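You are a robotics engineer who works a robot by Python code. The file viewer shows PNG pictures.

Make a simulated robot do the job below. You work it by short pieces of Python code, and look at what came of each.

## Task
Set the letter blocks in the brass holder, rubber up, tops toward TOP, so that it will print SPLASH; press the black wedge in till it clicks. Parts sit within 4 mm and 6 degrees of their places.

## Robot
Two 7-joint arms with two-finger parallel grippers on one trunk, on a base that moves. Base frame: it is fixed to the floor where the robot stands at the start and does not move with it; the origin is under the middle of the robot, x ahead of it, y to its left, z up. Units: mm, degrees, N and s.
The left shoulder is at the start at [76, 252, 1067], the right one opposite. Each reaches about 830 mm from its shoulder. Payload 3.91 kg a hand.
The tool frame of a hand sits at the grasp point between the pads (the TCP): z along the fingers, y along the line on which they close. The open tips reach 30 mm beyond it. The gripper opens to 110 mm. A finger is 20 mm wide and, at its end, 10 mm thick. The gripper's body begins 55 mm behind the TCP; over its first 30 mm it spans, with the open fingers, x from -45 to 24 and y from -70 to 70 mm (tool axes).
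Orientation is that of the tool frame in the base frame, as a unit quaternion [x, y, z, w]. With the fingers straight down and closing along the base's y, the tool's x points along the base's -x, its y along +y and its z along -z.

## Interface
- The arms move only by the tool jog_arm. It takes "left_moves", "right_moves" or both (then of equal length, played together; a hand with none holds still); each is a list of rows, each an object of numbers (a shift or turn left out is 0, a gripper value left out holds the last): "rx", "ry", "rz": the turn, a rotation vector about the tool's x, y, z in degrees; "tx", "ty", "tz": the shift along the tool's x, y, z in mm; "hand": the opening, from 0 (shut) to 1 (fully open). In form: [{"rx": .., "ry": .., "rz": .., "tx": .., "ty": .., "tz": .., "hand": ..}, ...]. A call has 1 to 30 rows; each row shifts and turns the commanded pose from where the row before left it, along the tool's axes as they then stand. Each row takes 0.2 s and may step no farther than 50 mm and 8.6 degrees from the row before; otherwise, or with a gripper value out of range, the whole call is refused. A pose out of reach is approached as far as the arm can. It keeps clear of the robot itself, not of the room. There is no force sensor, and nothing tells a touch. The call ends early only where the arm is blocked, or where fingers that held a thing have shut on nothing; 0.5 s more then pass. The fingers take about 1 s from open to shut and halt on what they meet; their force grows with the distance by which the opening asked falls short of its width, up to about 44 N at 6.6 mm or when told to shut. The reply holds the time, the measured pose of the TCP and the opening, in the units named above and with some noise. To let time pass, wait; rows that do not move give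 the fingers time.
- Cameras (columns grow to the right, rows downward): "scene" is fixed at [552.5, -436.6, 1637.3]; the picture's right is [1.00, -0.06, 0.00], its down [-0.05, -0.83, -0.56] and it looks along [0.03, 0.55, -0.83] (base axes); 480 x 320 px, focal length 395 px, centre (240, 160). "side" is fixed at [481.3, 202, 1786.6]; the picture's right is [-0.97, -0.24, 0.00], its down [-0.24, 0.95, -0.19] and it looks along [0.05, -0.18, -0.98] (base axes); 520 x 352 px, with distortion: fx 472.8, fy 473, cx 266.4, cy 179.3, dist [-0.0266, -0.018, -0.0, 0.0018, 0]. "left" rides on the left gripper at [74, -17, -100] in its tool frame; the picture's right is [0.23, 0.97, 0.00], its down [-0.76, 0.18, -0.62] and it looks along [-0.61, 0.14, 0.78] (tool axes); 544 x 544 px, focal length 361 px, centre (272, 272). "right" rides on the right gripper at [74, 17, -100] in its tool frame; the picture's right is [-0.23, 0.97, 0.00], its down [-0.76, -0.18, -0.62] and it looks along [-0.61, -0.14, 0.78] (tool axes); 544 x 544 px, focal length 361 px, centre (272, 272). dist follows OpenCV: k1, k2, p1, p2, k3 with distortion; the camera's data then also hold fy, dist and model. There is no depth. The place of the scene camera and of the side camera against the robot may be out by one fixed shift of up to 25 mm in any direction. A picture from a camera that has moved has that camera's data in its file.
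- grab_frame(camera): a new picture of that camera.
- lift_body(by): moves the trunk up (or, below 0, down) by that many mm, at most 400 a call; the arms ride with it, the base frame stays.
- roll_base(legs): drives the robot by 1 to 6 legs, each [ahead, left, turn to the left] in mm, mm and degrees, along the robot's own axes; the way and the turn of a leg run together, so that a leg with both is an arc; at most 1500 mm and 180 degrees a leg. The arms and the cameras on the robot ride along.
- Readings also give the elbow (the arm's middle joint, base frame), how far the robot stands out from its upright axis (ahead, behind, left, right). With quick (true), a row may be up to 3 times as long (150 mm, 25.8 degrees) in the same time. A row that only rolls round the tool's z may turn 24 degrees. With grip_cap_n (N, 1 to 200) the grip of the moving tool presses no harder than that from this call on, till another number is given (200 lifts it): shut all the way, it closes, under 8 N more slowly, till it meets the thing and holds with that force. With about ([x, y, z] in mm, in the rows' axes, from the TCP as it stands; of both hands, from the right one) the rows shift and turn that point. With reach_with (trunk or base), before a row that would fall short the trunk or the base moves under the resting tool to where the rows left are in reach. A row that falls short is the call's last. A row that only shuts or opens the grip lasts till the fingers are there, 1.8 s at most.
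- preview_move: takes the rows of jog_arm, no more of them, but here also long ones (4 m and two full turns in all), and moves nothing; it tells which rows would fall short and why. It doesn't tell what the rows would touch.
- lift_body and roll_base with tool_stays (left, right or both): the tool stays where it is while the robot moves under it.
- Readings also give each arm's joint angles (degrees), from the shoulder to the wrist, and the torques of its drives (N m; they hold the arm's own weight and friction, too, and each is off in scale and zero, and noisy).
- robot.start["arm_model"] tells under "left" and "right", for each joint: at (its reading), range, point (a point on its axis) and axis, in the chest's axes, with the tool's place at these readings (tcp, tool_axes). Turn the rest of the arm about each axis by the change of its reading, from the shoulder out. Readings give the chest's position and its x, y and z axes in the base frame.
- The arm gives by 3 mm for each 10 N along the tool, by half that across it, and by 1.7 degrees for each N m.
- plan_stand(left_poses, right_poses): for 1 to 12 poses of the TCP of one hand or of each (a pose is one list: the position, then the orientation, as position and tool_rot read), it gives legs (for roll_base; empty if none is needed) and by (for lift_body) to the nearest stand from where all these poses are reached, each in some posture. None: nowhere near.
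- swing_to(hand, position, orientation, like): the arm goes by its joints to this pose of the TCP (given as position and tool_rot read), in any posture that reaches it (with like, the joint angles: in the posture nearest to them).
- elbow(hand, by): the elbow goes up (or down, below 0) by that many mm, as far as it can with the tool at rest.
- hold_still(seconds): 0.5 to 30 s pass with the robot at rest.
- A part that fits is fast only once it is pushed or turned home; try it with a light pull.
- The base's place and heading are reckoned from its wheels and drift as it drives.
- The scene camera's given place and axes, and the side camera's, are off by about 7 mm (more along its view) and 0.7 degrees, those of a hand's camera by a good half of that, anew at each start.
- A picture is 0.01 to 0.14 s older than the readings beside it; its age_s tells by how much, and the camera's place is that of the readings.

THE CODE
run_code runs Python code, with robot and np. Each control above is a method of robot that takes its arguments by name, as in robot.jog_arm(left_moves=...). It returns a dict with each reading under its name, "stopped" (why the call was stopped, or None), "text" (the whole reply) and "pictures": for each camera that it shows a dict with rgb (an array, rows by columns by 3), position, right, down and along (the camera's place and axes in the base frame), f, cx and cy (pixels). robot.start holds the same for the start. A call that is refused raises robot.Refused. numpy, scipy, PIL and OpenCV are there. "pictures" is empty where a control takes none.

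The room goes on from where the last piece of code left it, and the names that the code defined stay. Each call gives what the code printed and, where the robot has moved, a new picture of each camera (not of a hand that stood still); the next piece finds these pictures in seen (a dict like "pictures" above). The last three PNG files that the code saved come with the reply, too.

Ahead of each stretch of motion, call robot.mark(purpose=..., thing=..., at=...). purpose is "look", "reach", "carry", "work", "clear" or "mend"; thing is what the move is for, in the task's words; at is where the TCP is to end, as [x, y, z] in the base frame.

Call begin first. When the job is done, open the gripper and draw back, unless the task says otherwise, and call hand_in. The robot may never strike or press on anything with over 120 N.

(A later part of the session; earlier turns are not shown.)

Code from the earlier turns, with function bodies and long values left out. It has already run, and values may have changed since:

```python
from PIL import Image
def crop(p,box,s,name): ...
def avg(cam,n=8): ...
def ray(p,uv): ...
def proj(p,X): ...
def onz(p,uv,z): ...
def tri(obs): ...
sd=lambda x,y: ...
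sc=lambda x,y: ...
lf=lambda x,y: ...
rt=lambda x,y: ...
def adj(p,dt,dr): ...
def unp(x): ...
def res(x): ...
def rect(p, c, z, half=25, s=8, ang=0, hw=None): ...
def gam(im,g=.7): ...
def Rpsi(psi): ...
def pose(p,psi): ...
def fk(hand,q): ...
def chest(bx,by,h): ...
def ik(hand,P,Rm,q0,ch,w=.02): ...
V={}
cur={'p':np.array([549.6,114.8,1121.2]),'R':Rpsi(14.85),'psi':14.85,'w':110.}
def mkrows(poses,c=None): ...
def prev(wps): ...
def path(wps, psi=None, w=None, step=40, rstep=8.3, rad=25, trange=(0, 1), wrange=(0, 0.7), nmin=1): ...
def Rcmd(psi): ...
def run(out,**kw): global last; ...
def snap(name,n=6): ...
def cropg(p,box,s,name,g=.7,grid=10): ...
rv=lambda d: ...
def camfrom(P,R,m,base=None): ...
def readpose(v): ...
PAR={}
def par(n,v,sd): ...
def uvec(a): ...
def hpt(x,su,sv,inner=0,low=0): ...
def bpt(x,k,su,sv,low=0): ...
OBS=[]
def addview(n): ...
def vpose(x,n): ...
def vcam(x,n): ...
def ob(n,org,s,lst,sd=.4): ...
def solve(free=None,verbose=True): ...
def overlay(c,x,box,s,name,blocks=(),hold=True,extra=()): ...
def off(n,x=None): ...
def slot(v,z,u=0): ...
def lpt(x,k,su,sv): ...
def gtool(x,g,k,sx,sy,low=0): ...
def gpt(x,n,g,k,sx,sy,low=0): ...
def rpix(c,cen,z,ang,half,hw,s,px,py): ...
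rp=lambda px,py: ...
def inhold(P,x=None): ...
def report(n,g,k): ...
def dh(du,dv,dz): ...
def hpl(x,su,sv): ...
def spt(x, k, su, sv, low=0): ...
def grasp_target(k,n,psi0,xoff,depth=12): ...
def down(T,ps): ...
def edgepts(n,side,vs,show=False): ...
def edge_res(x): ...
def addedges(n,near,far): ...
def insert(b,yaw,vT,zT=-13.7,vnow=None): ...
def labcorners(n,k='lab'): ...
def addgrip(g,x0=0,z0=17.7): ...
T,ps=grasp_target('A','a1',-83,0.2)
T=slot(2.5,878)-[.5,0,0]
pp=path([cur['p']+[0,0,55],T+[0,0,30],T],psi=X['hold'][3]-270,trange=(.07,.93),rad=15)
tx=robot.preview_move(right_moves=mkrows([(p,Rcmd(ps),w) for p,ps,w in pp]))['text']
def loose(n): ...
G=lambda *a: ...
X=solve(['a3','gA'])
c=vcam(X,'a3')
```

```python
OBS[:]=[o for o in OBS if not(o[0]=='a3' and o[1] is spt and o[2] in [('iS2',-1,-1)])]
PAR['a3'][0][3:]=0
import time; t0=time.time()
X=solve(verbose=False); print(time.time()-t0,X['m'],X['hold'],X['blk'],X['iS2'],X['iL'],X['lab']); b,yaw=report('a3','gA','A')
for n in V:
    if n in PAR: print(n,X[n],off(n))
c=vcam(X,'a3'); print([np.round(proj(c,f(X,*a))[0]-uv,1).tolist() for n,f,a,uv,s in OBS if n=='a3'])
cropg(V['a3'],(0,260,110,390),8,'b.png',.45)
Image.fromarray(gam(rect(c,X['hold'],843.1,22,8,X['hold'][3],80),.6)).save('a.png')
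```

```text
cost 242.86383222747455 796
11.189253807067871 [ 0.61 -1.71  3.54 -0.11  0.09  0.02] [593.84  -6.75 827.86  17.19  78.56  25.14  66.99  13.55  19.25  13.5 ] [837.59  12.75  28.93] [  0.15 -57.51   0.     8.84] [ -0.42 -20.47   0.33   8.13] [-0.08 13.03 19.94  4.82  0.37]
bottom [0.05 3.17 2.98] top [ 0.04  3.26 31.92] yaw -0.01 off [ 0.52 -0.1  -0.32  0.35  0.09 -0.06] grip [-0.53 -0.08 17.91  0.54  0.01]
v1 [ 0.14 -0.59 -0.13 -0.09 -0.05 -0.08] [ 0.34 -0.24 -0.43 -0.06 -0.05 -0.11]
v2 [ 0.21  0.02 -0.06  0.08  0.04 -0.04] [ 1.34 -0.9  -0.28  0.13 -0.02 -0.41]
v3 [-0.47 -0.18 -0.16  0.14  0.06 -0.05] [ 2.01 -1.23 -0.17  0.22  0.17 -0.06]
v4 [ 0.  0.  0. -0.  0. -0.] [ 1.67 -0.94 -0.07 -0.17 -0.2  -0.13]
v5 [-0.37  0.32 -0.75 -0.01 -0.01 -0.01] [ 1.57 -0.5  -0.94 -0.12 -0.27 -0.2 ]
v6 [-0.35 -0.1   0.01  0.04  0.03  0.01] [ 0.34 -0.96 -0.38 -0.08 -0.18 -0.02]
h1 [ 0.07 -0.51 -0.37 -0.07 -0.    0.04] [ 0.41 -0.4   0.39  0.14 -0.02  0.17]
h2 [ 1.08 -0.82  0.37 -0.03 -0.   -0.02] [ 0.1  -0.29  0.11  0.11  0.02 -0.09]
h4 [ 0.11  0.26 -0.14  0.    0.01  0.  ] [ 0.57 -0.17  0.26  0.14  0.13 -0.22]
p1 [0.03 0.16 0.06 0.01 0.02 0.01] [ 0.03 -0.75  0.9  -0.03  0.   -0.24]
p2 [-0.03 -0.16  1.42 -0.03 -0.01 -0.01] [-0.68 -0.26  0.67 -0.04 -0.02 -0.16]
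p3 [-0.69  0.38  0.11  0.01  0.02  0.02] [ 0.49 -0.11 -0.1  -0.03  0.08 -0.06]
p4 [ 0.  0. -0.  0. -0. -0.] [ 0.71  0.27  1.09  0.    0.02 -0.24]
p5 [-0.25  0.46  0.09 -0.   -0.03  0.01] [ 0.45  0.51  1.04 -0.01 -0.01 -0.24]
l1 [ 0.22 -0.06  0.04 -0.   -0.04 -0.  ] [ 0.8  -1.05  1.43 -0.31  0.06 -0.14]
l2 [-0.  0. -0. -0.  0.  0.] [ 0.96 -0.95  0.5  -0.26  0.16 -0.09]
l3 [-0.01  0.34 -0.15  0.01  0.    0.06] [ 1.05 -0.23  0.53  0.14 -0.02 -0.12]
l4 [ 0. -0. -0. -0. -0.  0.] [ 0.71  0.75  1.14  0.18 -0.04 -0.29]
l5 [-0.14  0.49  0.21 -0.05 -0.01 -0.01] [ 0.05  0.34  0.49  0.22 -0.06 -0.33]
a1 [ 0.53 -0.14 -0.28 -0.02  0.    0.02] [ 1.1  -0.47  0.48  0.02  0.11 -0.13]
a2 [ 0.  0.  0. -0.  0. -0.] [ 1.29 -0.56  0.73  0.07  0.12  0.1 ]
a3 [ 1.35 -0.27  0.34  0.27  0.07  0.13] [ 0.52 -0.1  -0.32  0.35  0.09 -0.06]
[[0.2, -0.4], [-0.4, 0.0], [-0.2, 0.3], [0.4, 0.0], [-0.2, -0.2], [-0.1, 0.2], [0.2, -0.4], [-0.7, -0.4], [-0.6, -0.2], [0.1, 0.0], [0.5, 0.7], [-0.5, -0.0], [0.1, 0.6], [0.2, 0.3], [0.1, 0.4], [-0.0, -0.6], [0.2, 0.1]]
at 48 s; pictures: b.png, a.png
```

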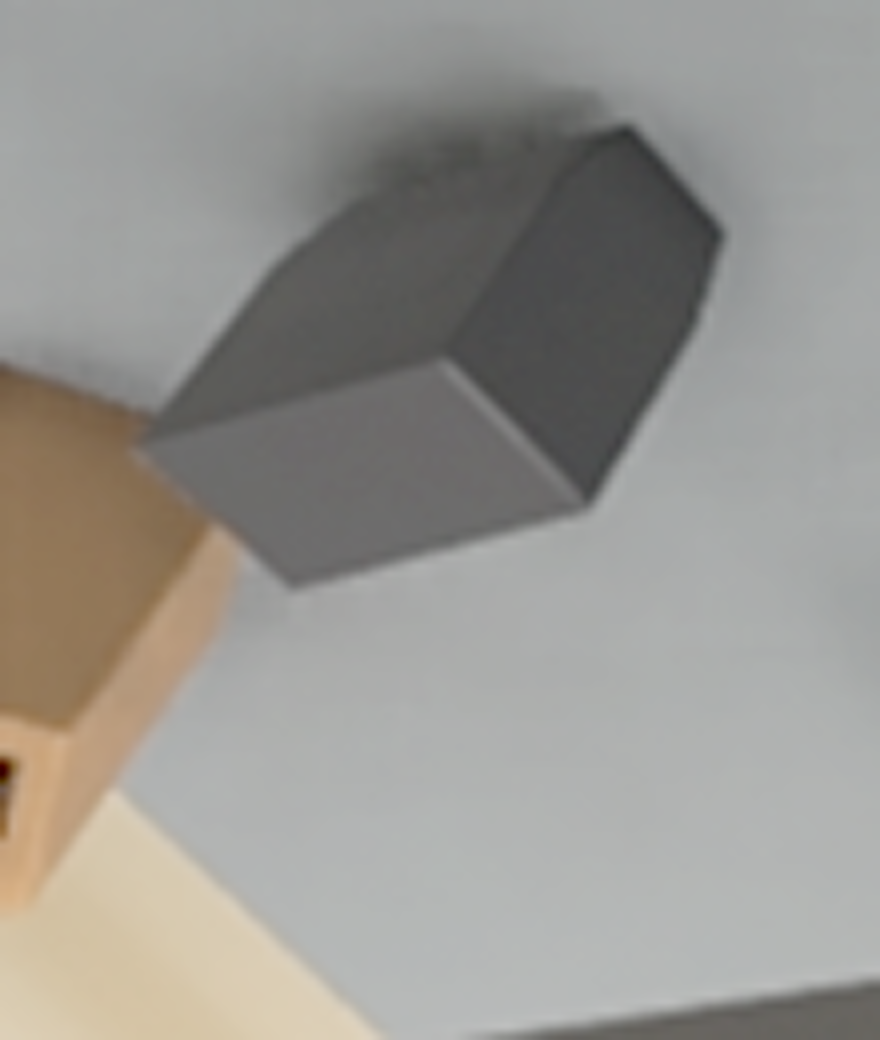

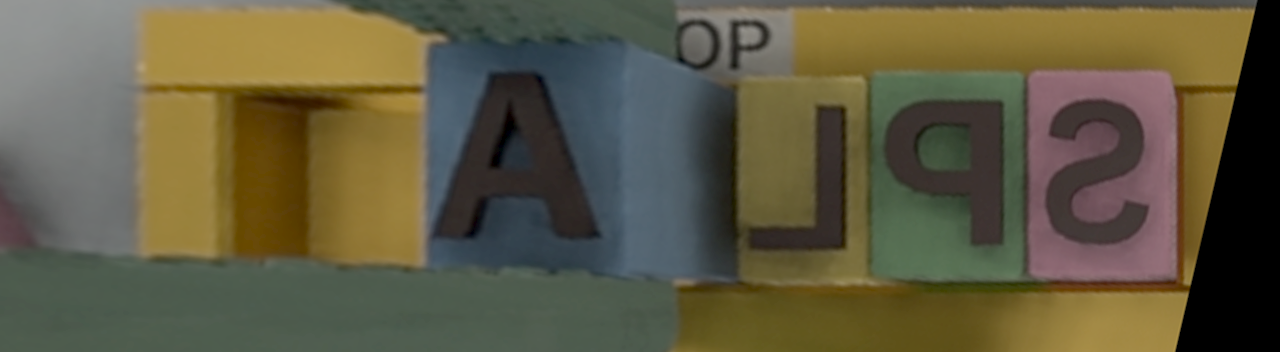

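```python
run(insert(b,yaw,-2.0,zT=-14.0)); snap('a4'); addview('a4'); loose('a4'); X={k:v[0] for k,v in PAR.items()}
cropg(V['a4'],(130,0,380,370),3.5,'a.png',.6)
```

```text
t 49.9 rows 6 stopped None cmd [593.98  -9.12 861.02] -252.7 err [0.72 1.22 1.08] [ 0.16  0.02 -0.26] w 24.9 
   q [139.9, 57.5, -113.9, 125.2, -87.1, 77.4, 153.1] tau [13.49, -1.73, 9.56, -0.44, -0.23, 0.45, 0.34] chest [175.1, 146.8, 1076.9]
at 50 s; pictures: scene, right, side, a.png
```

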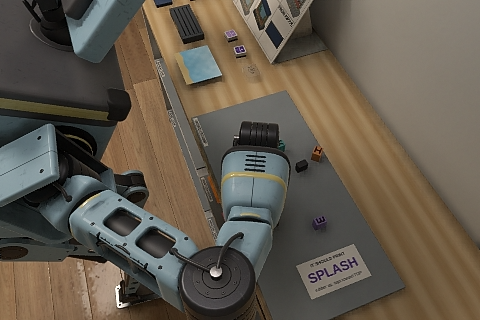

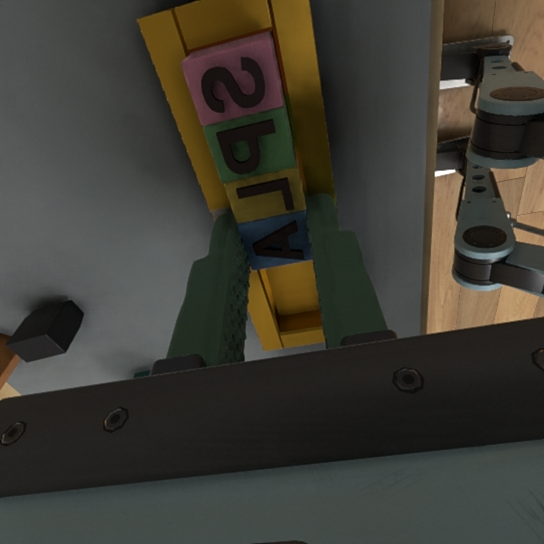

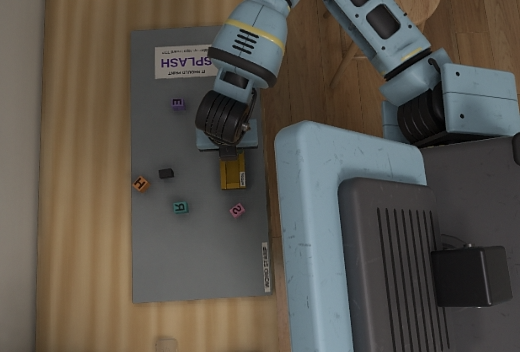

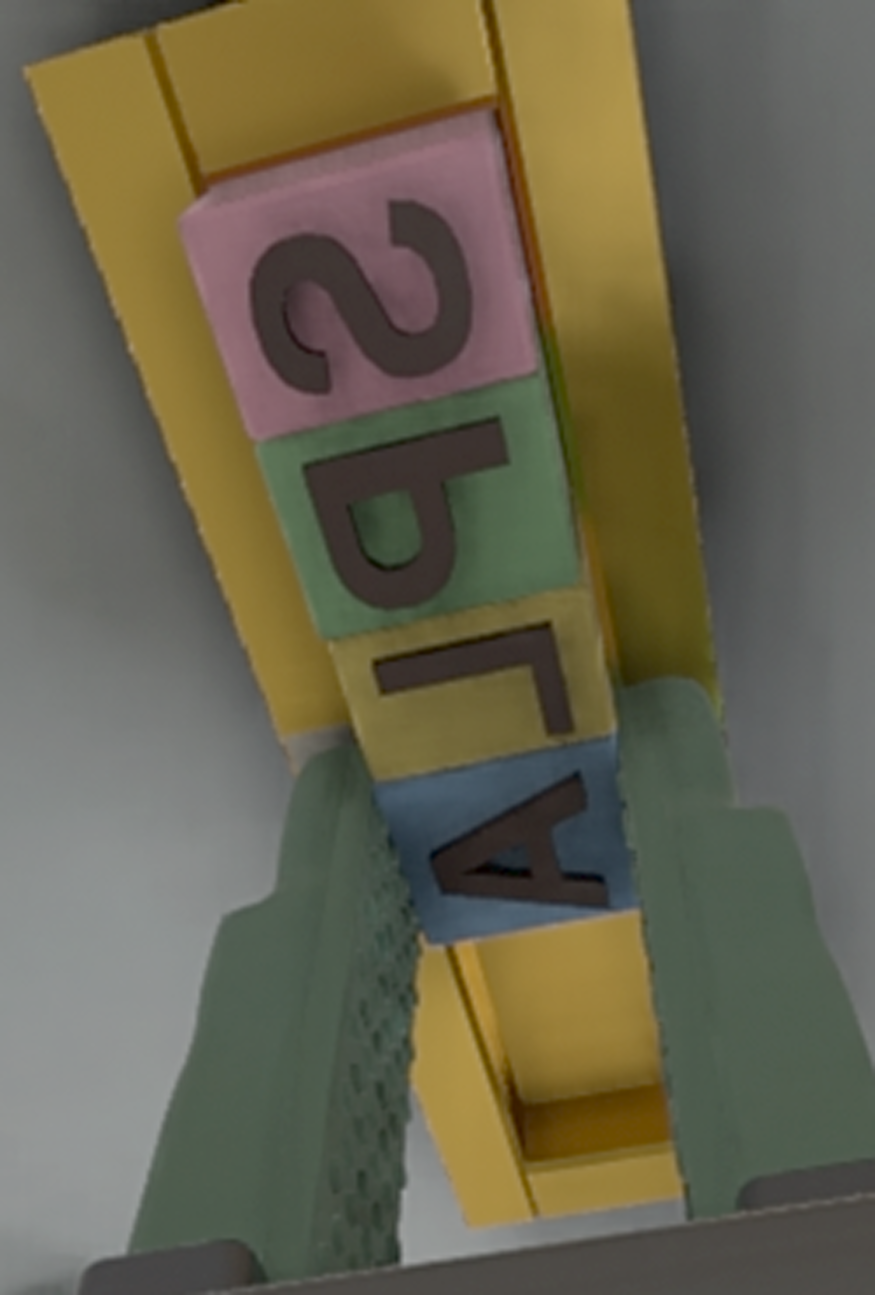

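```python
robot.mark(purpose='clear',thing='letter block A',at=list(map(float,cur['p']+[0,0,40])))
run([(cur['p'],cur['psi'],42)]); snap('a5'); addview('a5'); loose('a5'); X={k:v[0] for k,v in PAR.items()}
cropg(V['a5'],(130,0,380,370),3.5,'b.png',.6)
T,ps=grasp_target('S1','a3',-219,-1.6); T[2]=880; print(T,ps)
robot.mark(purpose='reach',thing='letter block S',at=[float(T[0]),float(T[1]),856])
run(path([cur['p']+[0,0,42],T+[0,0,20],T],psi=ps,trange=(.18,.95),rad=18)); snap('s1'); addview('s1'); X={k:v[0] for k,v in PAR.items()}
overlay(vcam(X,'s1'),X,(190,125,350,285),8,'a.png',['S1'],False)
```

```text
t 50.5 rows 1 stopped None cmd [593.98  -9.12 861.02] -252.7 err [0.72 1.12 0.98] [ 0.16  0.02 -0.26] w 42.0 
   q [139.9, 57.5, -113.9, 125.2, -87.1, 77.4, 153.1] tau [13.78, -1.62, 9.96, -0.65, -0.03, 0.26, 0.27] chest [175.1, 146.7, 1076.9]
[552.05 110.43 880.  ] -218.5399802254697
t 52.3 rows 7 stopped None cmd [552.05 110.43 880.  ] -218.5 err [-0.15 -0.13  0.4 ] [ 0.18 -0.18  0.  ] w 42.0 
   q [139.4, 35.9, -108.4, 123.1, -82.6, 75.8, 137.4] tau [16.45, 0.83, 10.21, -0.46, -0.18, 0.13, 0.37] chest [175.0, 146.7, 1076.8]
at 52 s; pictures: scene, right, side, b.png, a.png
```

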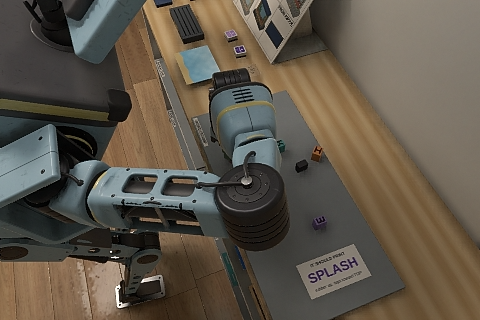

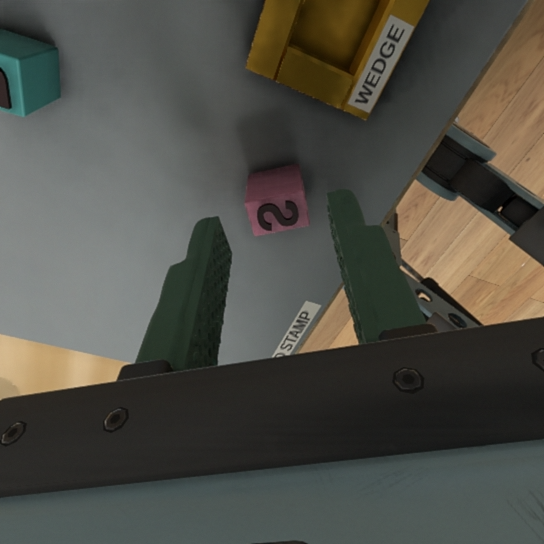

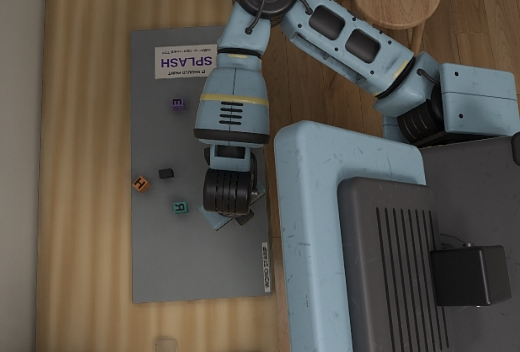

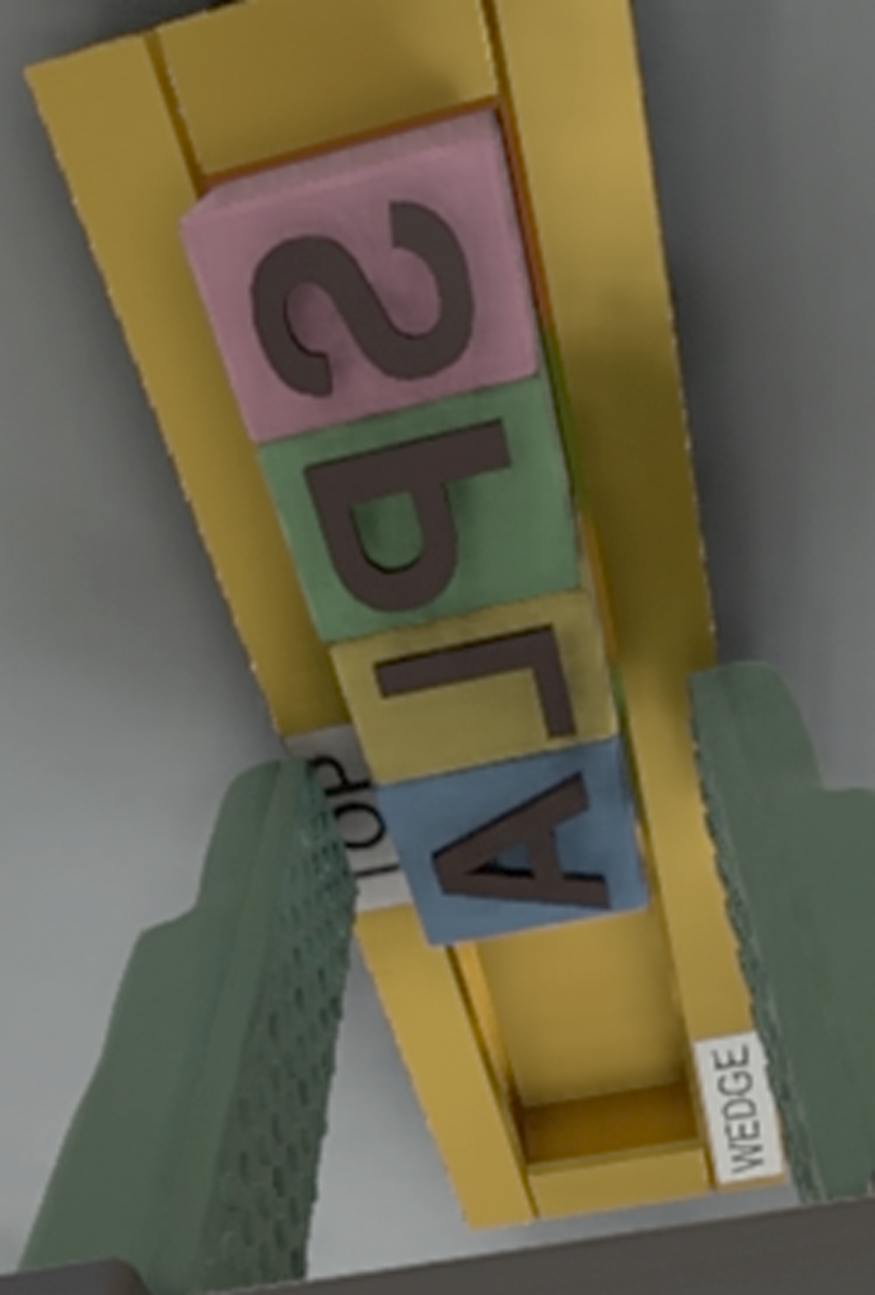

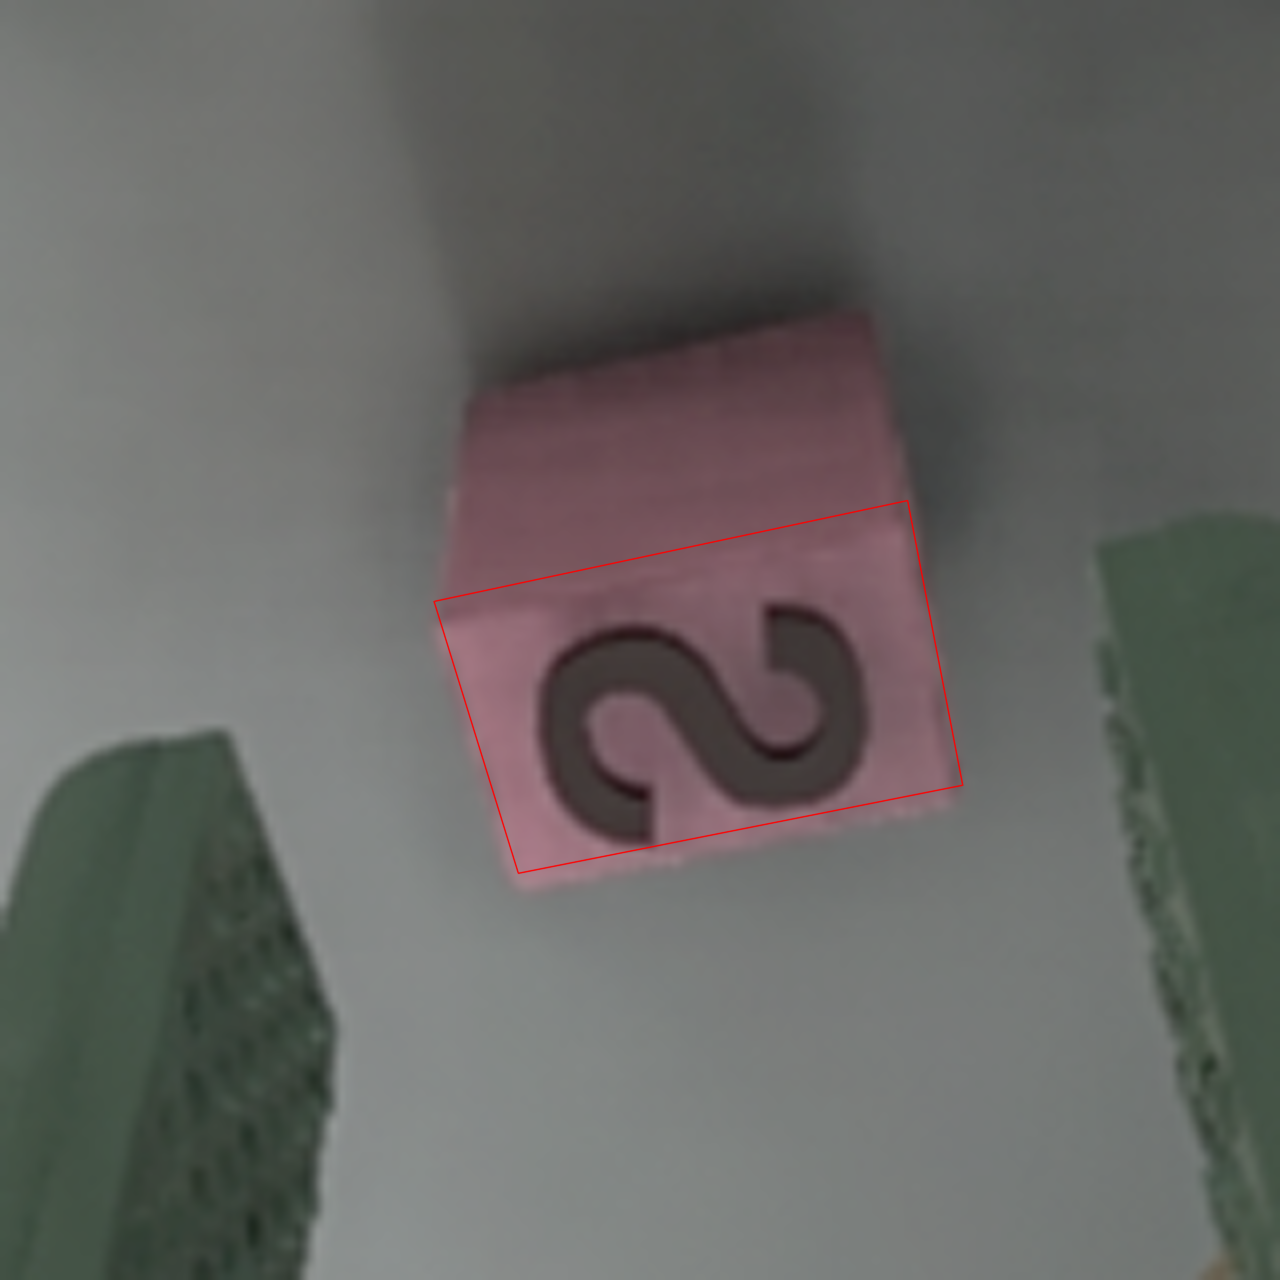

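```python
par('iA',[0,-1.7,0,11],np.array([1,2,1,.1]))
addedges('a5',range(-70,-10,6),list(range(-70,-17,6))+[20,30,40,50,60,70])
ob('a5',(130,0),3.5,[(hpt,(1,-1),(24,69)),(hpt,(1,1),(469,1231)),(hpt,(1,-1,1),(204,190)),(hpt,(-1,-1,1),(501,106)),(hpt,(1,1,1,1),(524,1108)),
(spt,('iA',1,-1),(376,787)),(spt,('iA',-1,-1),(618,736)),(spt,('iA',1,1),(429,948)),(spt,('iA',-1,1),(649,909)),(lpt,('lab',1,-1),(284,738)),(lpt,('lab2',1,-1),(693,1043)),(lpt,('lab2',1,1),(721,1187)),(lpt,('lab2',-1,1),(783,1177))])
ob('s1',(190,125),8,[(bpt,('S1',1,-1),(434,624)),(bpt,('S1',-1,-1),(909,524)),(bpt,('S1',-1,1),(960,805)),(bpt,('S1',1,1),(516,894)),(bpt,('S1',1,-1,1),(467,396)),(bpt,('S1',-1,-1,1),(871,308))])
X=solve(['a5','iA','s1','S1'])
T,ps=grasp_target('S1','s1',-219,-1.5); print(T,ps)
run(down(T,ps)); snap('s2'); addview('s2'); X={k:v[0] for k,v in PAR.items()}
overlay(vcam(X,'s2'),X,(190,125,350,285),5,'a.png',['S1'],False)
cropg(V['s2'],(230,0,450,170),5,'b.png',.55)
```

```text
-1 9
1 15
a5 [ 0.3  -1.26 -0.32  0.14 -0.04  0.22] +- [0.09 0.09 0.14 0.11 0.11 0.04]
iA [-0.28 -2.18 -0.33 11.07] +- [0.1  0.14 0.3  0.08]
s1 [ 0.57 -0.8  -0.44 -0.01 -0.    0.01] +- [0.19 0.22 0.42 0.1  0.1  0.1 ]
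S1 [551.31 111.34  51.32   8.72] +- [0.07 0.08 0.21 0.05]
cost 232.45102284309283 633
[551.66 110.64 855.81] -218.61780809803338
t 53.3 rows 3 stopped None cmd [551.66 110.64 855.81] -218.6 err [ 0.74  0.56 -0.21] [ 0.18 -0.18 -0.03] w 42.0 
   q [136.7, 35.5, -110.0, 123.0, -86.2, 74.0, 138.4] tau [16.02, 0.16, 10.02, -0.19, -0.16, 0.26, 0.3] chest [174.9, 147.0, 1076.8]
at 53 s; pictures: scene, right, side, a.png, b.png
```

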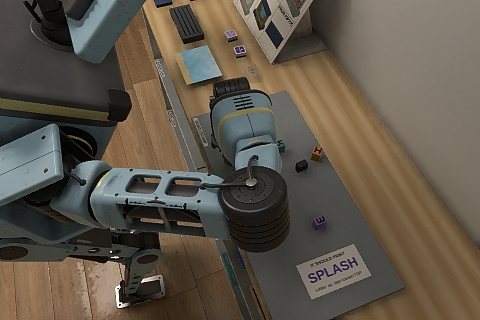

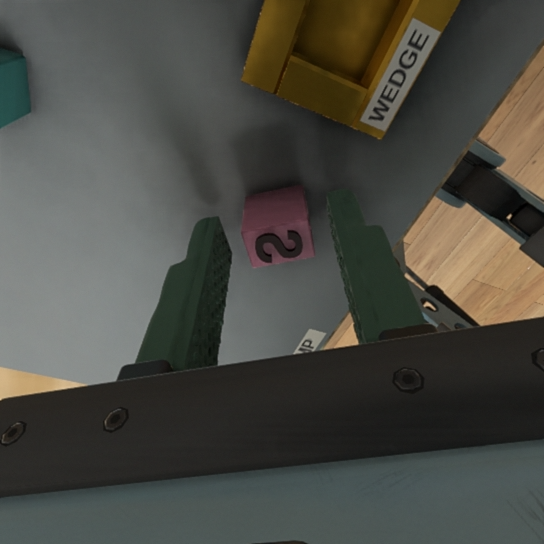

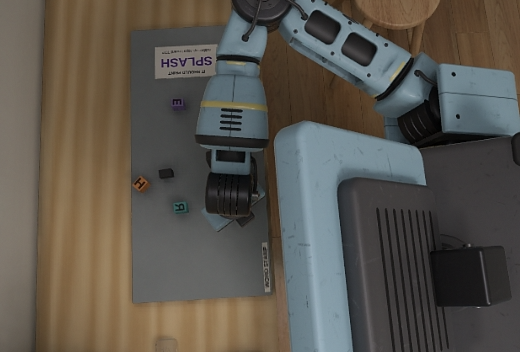

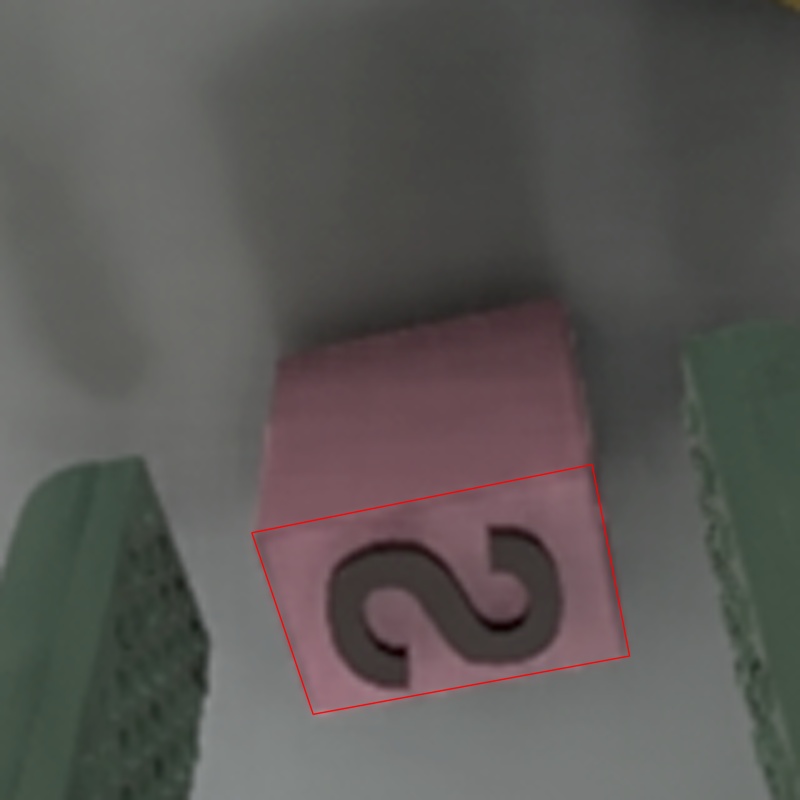

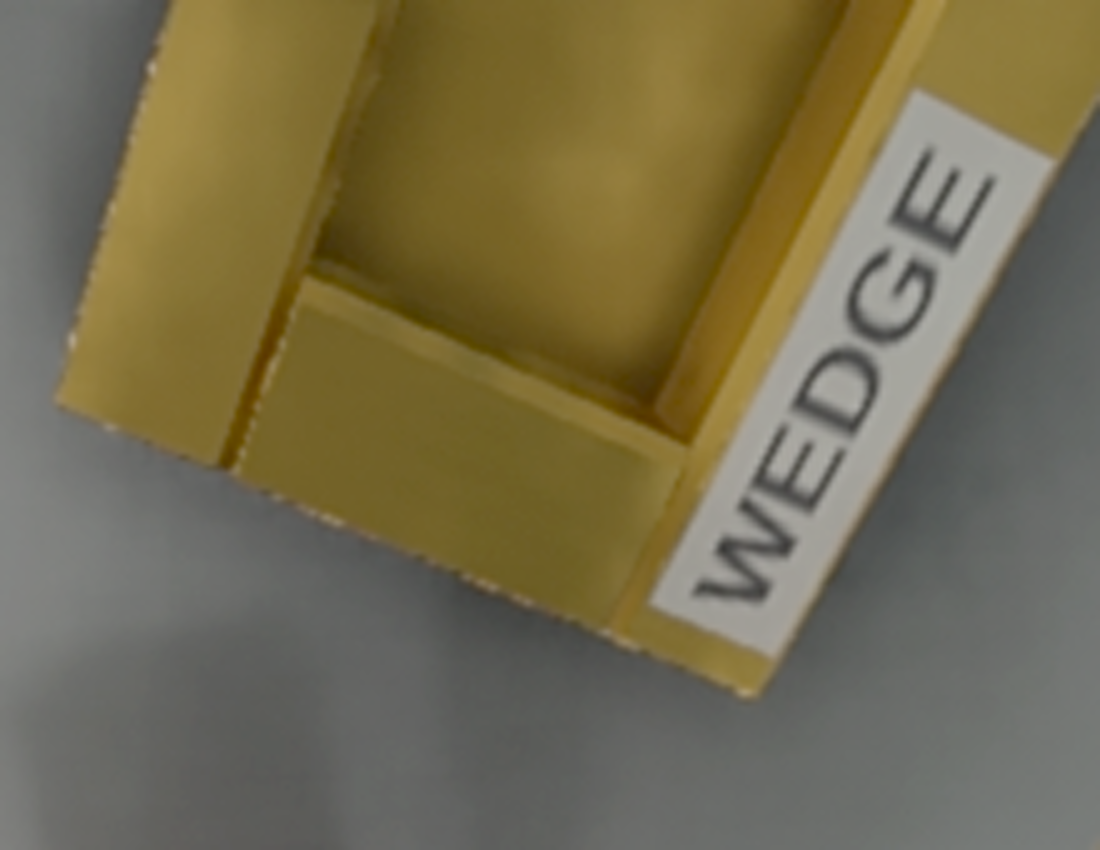

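```python
par('Wd',[12.75,29,5,9],10) # half length, height, bottom half width, taper height
def wpt(x,su,sv,lev=0):
    b=x['W']; d=x['Wd']; u,v=uvec(b[2]); z0=x['blk'][0]-x['blk'][2]
    return np.array([b[0],b[1],z0+[d[1],0,d[3]][lev]])+u*su*d[0]+v*sv*(d[2] if lev==1 else b[3])
OBS[:]=[(n,wpt,a[1:],uv,s) if (f is bpt and a[0]=='W') else (n,f,a,uv,s) for n,f,a,uv,s in OBS]
ob('a3',(0,260),8,[(wpt,(1,-1),(133,446)),(wpt,(-1,-1),(441,354)),(wpt,(-1,1),(589,510)),(wpt,(1,1),(291,592)),(wpt,(-1,-1,1),(626,123)),(wpt,(-1,1,1),(725,232)),(wpt,(-1,1,2),(697,318)),(wpt,(1,-1,2),(275,268)),
(bpt,('H',-1,-1),(68,732)),(bpt,('H',-1,1),(22,915))])
ob('h1',(20,310),8,[(wpt,(1,-1),(447,532)),(wpt,(-1,-1),(717,468)),(wpt,(-1,-1,1),(831,223)),(wpt,(-1,1,1),(908,301)),(wpt,(1,-1,1),(587,284)),(bpt,('H',1,-1,1),(257,395))])
ob('s2',(230,0),5,[(hpt,(1,1),(52,404)),(hpt,(-1,1),(757,702)),(lpt,('lab2',1,1),(647,603)),(lpt,('lab2',-1,1),(775,658)),(lpt,('lab2',1,-1),(917,87)),(lpt,('lab2',-1,-1),(1057,160))])
ob('s2',(190,125),5,[(bpt,('S1',-1,1),(628,657)),(bpt,('S1',1,1),(314,716)),(bpt,('S1',1,-1,1),(278,359)),(bpt,('S1',-1,-1,1),(564,295))])
X=solve(verbose=False); print(X['m'],X['hold'],X['W'],X['Wd'],X['H'],X['iA'],X['iL'],X['iS2'])
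c=vcam(X,'s2'); print([inhold(onz(c,(230+a/5,b/5),X['hold'][2]-dz)) for a,b,dz in [(690,443,.7),(310,273,.7),(655,410,13.7),(322,255,13.7)]])
Image.fromarray(gam(np.hstack([rect(vcam(X,n),X['H'],X['blk'][0],20,12,X['H'][2]) for n in ['v1','v2']]),.7)).save('a.png')
```

```text
cost 646.8564853119062 942
[ 0.72 -1.84  3.1  -0.17  0.16 -0.02] [593.75  -6.57 827.61  17.19  78.64  25.26  66.97  13.59  19.41  13.62] [714.23  72.44  23.44   7.47] [12.75 26.65  5.69  7.79] [755.32 108.24  33.04   3.82] [-0.26 -2.02 -0.37 11.08] [ -0.4  -20.35   0.29   8.12] [  0.17 -57.44  -0.07   8.86]
[array([-12.98,  66.41,  -0.7 ]), array([13.12, 66.49, -0.7 ]), array([-13.49,  66.8 , -13.7 ]), array([ 11.64,  66.6 , -13.7 ])]
at 53 s; pictures: a.png
```

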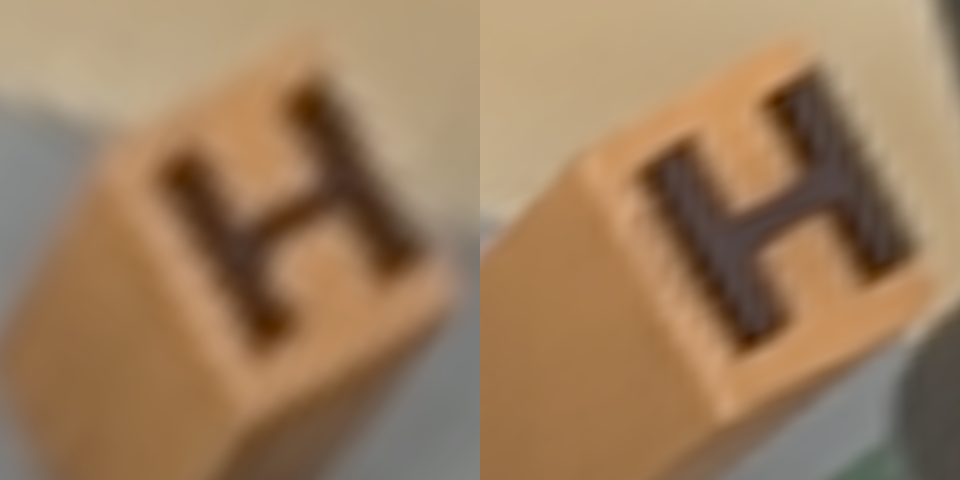

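```python
OBS[:]=[o for o in OBS if not(o[0] in('a3','h1') and o[1] is bpt and o[2][0]=='H')]
ob('a3',(0,260),8,[(bpt,('H',-1,1),(68,732)),(bpt,('H',1,1),(22,915))]); ob('h1',(20,310),8,[(bpt,('H',-1,-1,1),(257,395))])
PAR['H'][0][:]=[756,106,65,11]
X=solve(verbose=False); print(X['m'],X['hold'],X['W'],X['Wd'],X['H'],X['iA'],X['iL'],X['iS2'],X['blk'])
for n,f,a,uv,s in OBS:
    e=proj(vcam(X,n),f(X,*a))[0]-uv
    if np.abs(e).max()>1: print(n,f.__name__,a,e)
Image.fromarray(gam(np.hstack([rect(vcam(X,n),X['H'],X['blk'][0],20,12,X['H'][2]) for n in ['v1','v2']]),.7)).save('a.png')
```

```text
cost 276.74026980100507 942
[ 0.83 -1.81  3.19 -0.16  0.11 -0.  ] [593.76  -6.57 827.74  17.18  78.62  25.24  66.95  13.57  19.39  13.56] [714.21  72.51  23.36   7.51] [12.73 26.75  5.7   8.03] [757.73 105.66  63.26  10.53] [-0.26 -2.01 -0.36 11.09] [ -0.42 -20.37   0.32   8.13] [  0.16 -57.46  -0.02   8.86] [837.42  12.79  29.14]
v1 hpt (-1, 1, 0, 1) [ 1.05 -0.54]
v1 bpt ('H', 1, 1) [0.34 1.75]
h1 gpt ('h1', 'gS', 'S1', -1, 1) [ 1.11 -0.06]
h4 hpt (1, -1) [ 1.18 -0.27]
at 53 s; pictures: a.png
```

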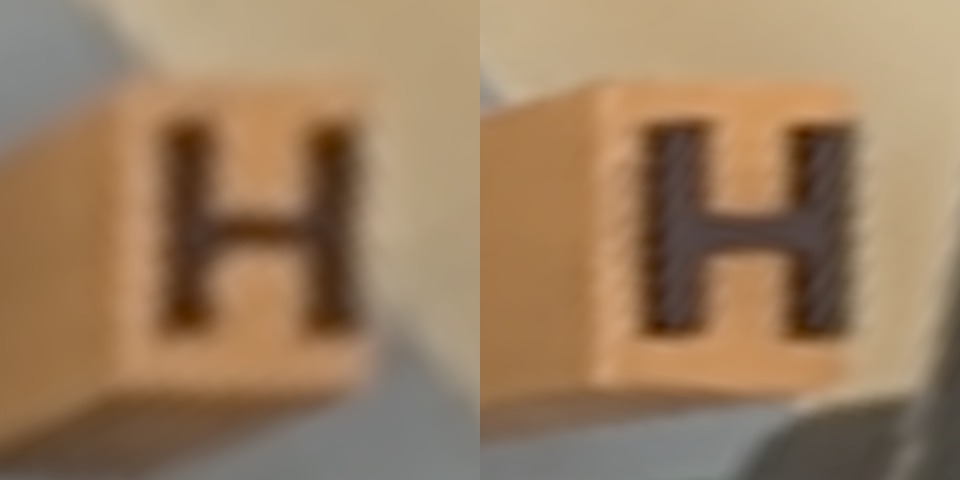

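```python
for n in ['v1','v2']:
    im=rect(vcam(X,n),X['H'],X['blk'][0],20,12,X['H'][2])[...,0].astype(float)
    def cen(c0,c1,r0,r1):
        pr=im[r0:r1,c0:c1].mean(1); th=(pr.min()+min(pr[:8].mean(),pr[-8:].mean()))/2; i=np.nonzero(pr<th)[0]; return r0+i.min(),r0+i.max(),r0+(i.min()+i.max())/2
    print(n,cen(178,200,95,365),cen(322,345,95,365),cen(252,275,170,300))
run([(cur['p'],cur['psi'],0)],grip_cap_n=22)
T=slot(22.5+1.5,878.5)-[.7,0,0]
pp=path([cur['p']+[0,0,48],T+[0,0,26],T],psi=X['hold'][3]-90,trange=(.1,.85),rad=14)
robot.mark(purpose='carry',thing='letter block S',at=list(map(float,slot(20,861))))
run(pp); snap('s3'); addview('s3'); loose('s3'); X={k:v[0] for k,v in PAR.items()}
cropg(V['s3'],(190,125,350,285),8,'a.png',.6)
overlay(vcam(X,'s3'),X,(120,0,400,380),3.5,'b.png')
```

```text
v1 (np.int64(122), np.int64(333), np.float64(227.5)) (np.int64(125), np.int64(336), np.float64(230.5)) (np.int64(213), np.int64(249), np.float64(231.0))
v2 (np.int64(122), np.int64(338), np.float64(230.0)) (np.int64(125), np.int64(340), np.float64(232.5)) (np.int64(214), np.int64(253), np.float64(233.5))
t 54.6 rows 1 stopped None cmd [551.66 110.64 855.81] -218.6 err [ 0.64  0.56 -0.21] [ 0.18 -0.18 -0.03] w 24.9 
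   q [136.7, 35.5, -110.0, 123.0, -86.2, 74.0, 138.4] tau [15.92, 0.36, 10.34, -0.31, -0.16, 0.28, 0.23] chest [174.9, 147.0, 1076.8]
t 59.1 rows 20 stopped None cmd [585.97  16.36 878.5 ] -72.8 err [ 1.33  0.34 -0.1 ] [-0.14 -0.18 -0.19] w 24.9 
   q [133.9, 54.4, -103.8, 125.4, -86.7, 82.8, -22.4] tau [15.16, 0.25, 10.27, -0.08, -0.15, 0.13, 0.32] chest [174.7, 145.7, 1079.0]
at 59 s; pictures: scene, right, side, a.png, b.png
```

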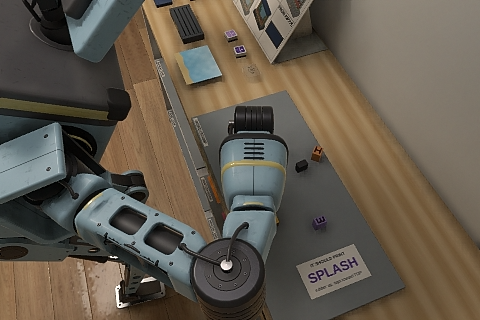

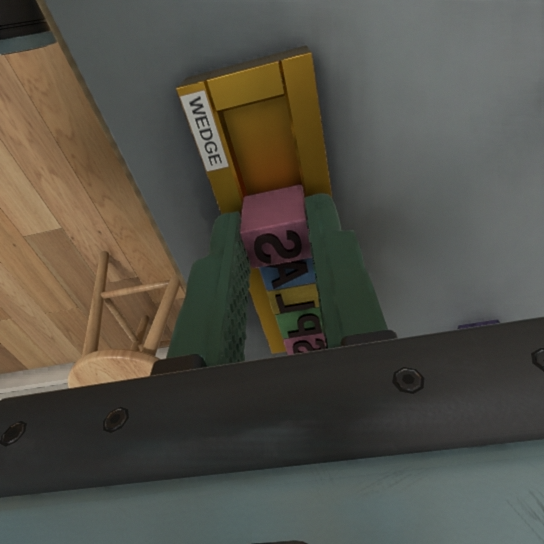

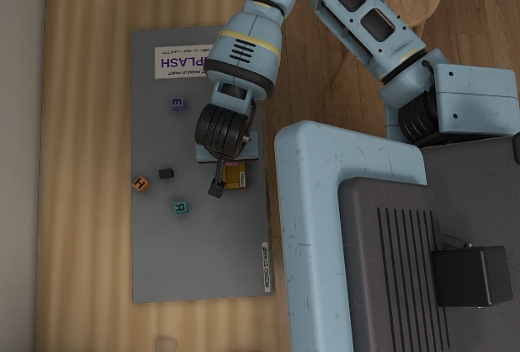

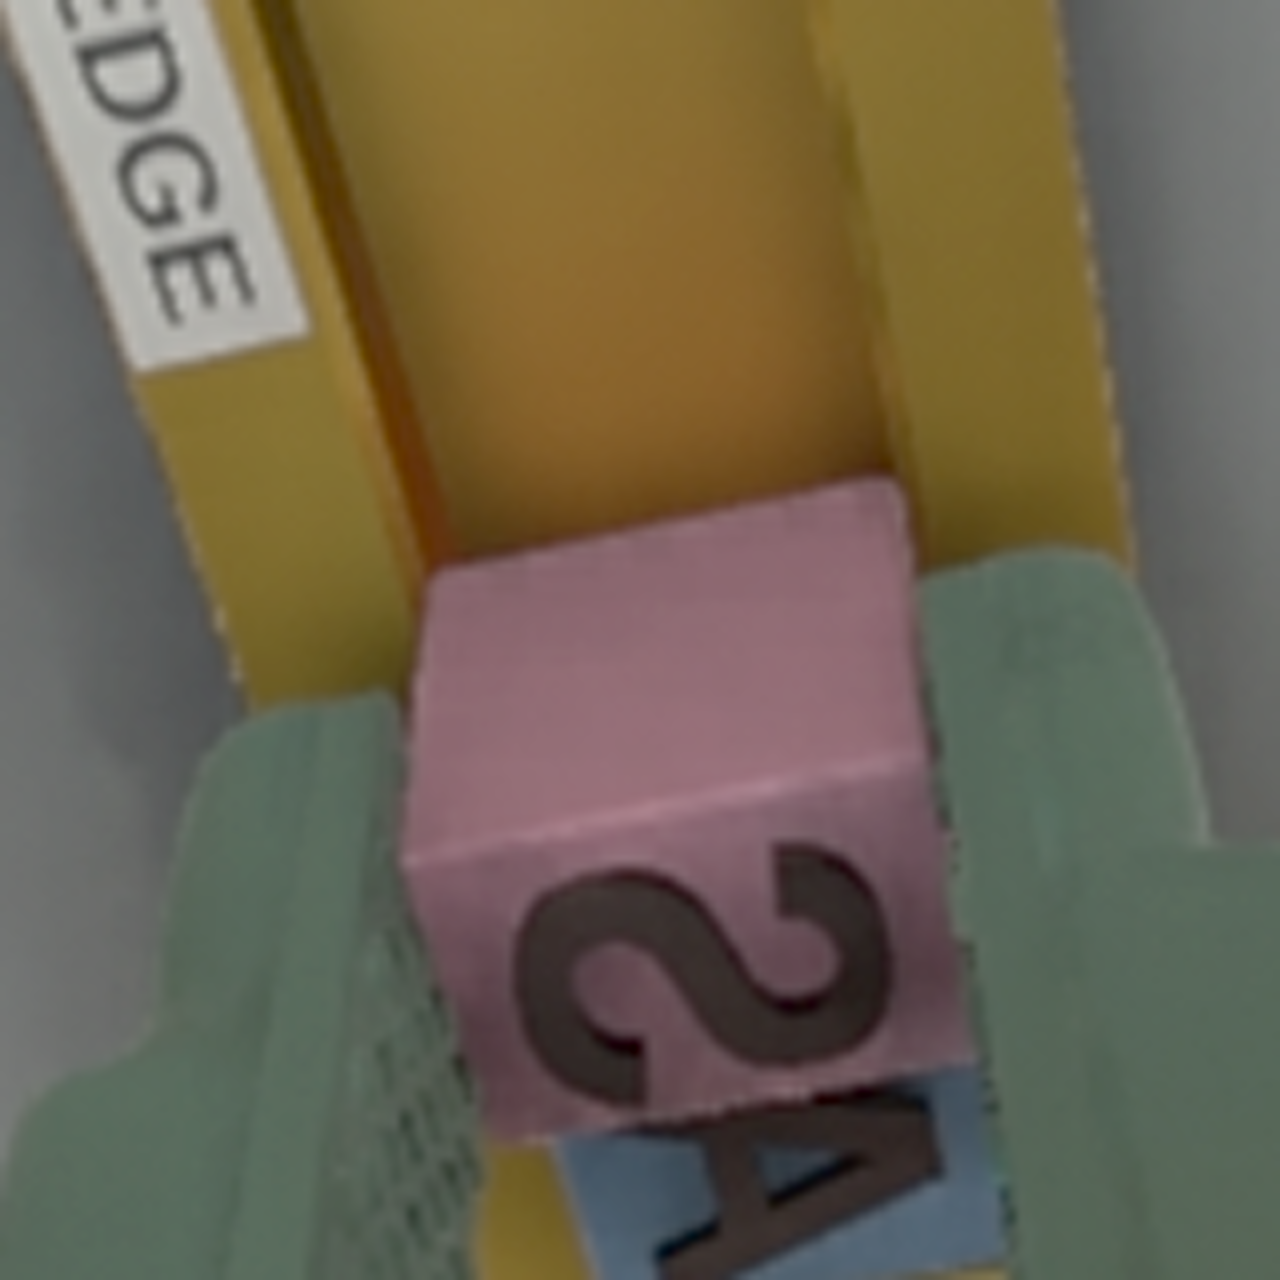

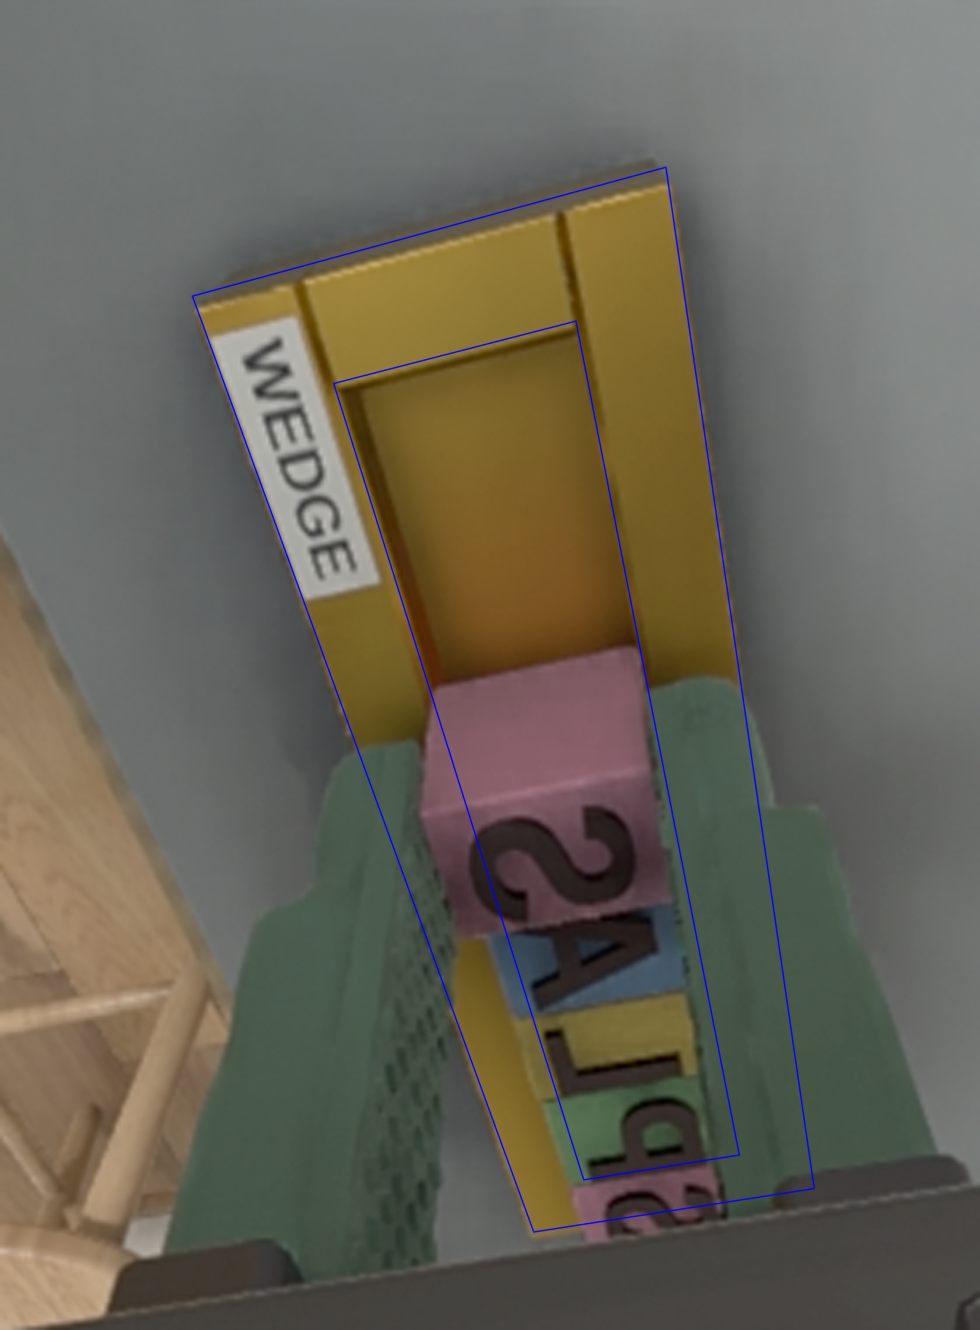

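```python
addgrip('gS2',-1.5); G=lambda *a:(gpt,('s3','gS2','S1')+a)
ob('s3',(190,125),8,[(*G(1,-1),(399,865)),(*G(1,1),(928,754)),(*G(1,-1,1),(430,572)),(*G(1,1,1),(897,471)),(*G(-1,-1),(485,1150))])
ob('s3',(0,0),1,labcorners('s3','lab2')); ob('s3',(120,0),3.5,[(hpt,(-1,1),(195,309)),(hpt,(1,1),(671,182))])
addedges('s3',range(30,77,6),range(30,77,6))
X=solve(['s3','gS2']); b,yaw=report('s3','gS2','S1')
c=vcam(X,'s3'); E=[proj(c,f(X,*a))[0]-uv for n,f,a,uv,s in OBS if n=='s3']; print(np.round(E,1).tolist())
assert abs(b[0])<1.5 and 19.5<b[1]<26 and 1.5<b[2]<6 and np.abs(E).max()<1.5
run(insert(b,yaw,18.5,zT=-13.9)); snap('s4'); addview('s4'); X={k:v[0] for k,v in PAR.items()}
cropg(V['s4'],(140,30,380,370),4,'a.png',.6)
```

```text
-1 3
1 8
s3 [-0.27  1.15 -0.92 -0.01 -0.01  0.13] +- [0.13 0.13 0.25 0.12 0.12 0.11]
gS2 [-1.44 -0.09 17.78  0.44 -0.14] +- [0.3  0.1  0.48 0.28 0.18]
cost 250.9348682084522 709
bottom [ 0.47 23.4   2.81] top [ 0.37 23.24 31.95] yaw -0.01 off [ 0.91  0.83 -1.03 -0.11 -0.09 -0.01] grip [-1.44 -0.09 17.78  0.44 -0.14]
[[-0.8, -0.2], [0.9, 0.0], [-0.0, 0.1], [-0.5, 0.2], [0.7, -0.0], [0.2, -0.1], [0.1, 0.2], [-0.1, -0.2], [0.3, -0.2], [-0.0, 0.1], [-0.5, 0.1]]
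t 60.4 rows 6 stopped None cmd [586.97  11.54 861.79] -72.8 err [ 1.03  1.16 -0.39] [ 0.02 -0.16 -0.27] w 24.9 
   q [132.0, 55.2, -104.6, 125.4, -89.1, 81.5, -22.8] tau [14.48, 0.21, 10.25, 0.12, -0.15, 0.22, 0.21] chest [174.6, 145.7, 1079.0]
at 60 s; pictures: scene, right, side, a.png
```

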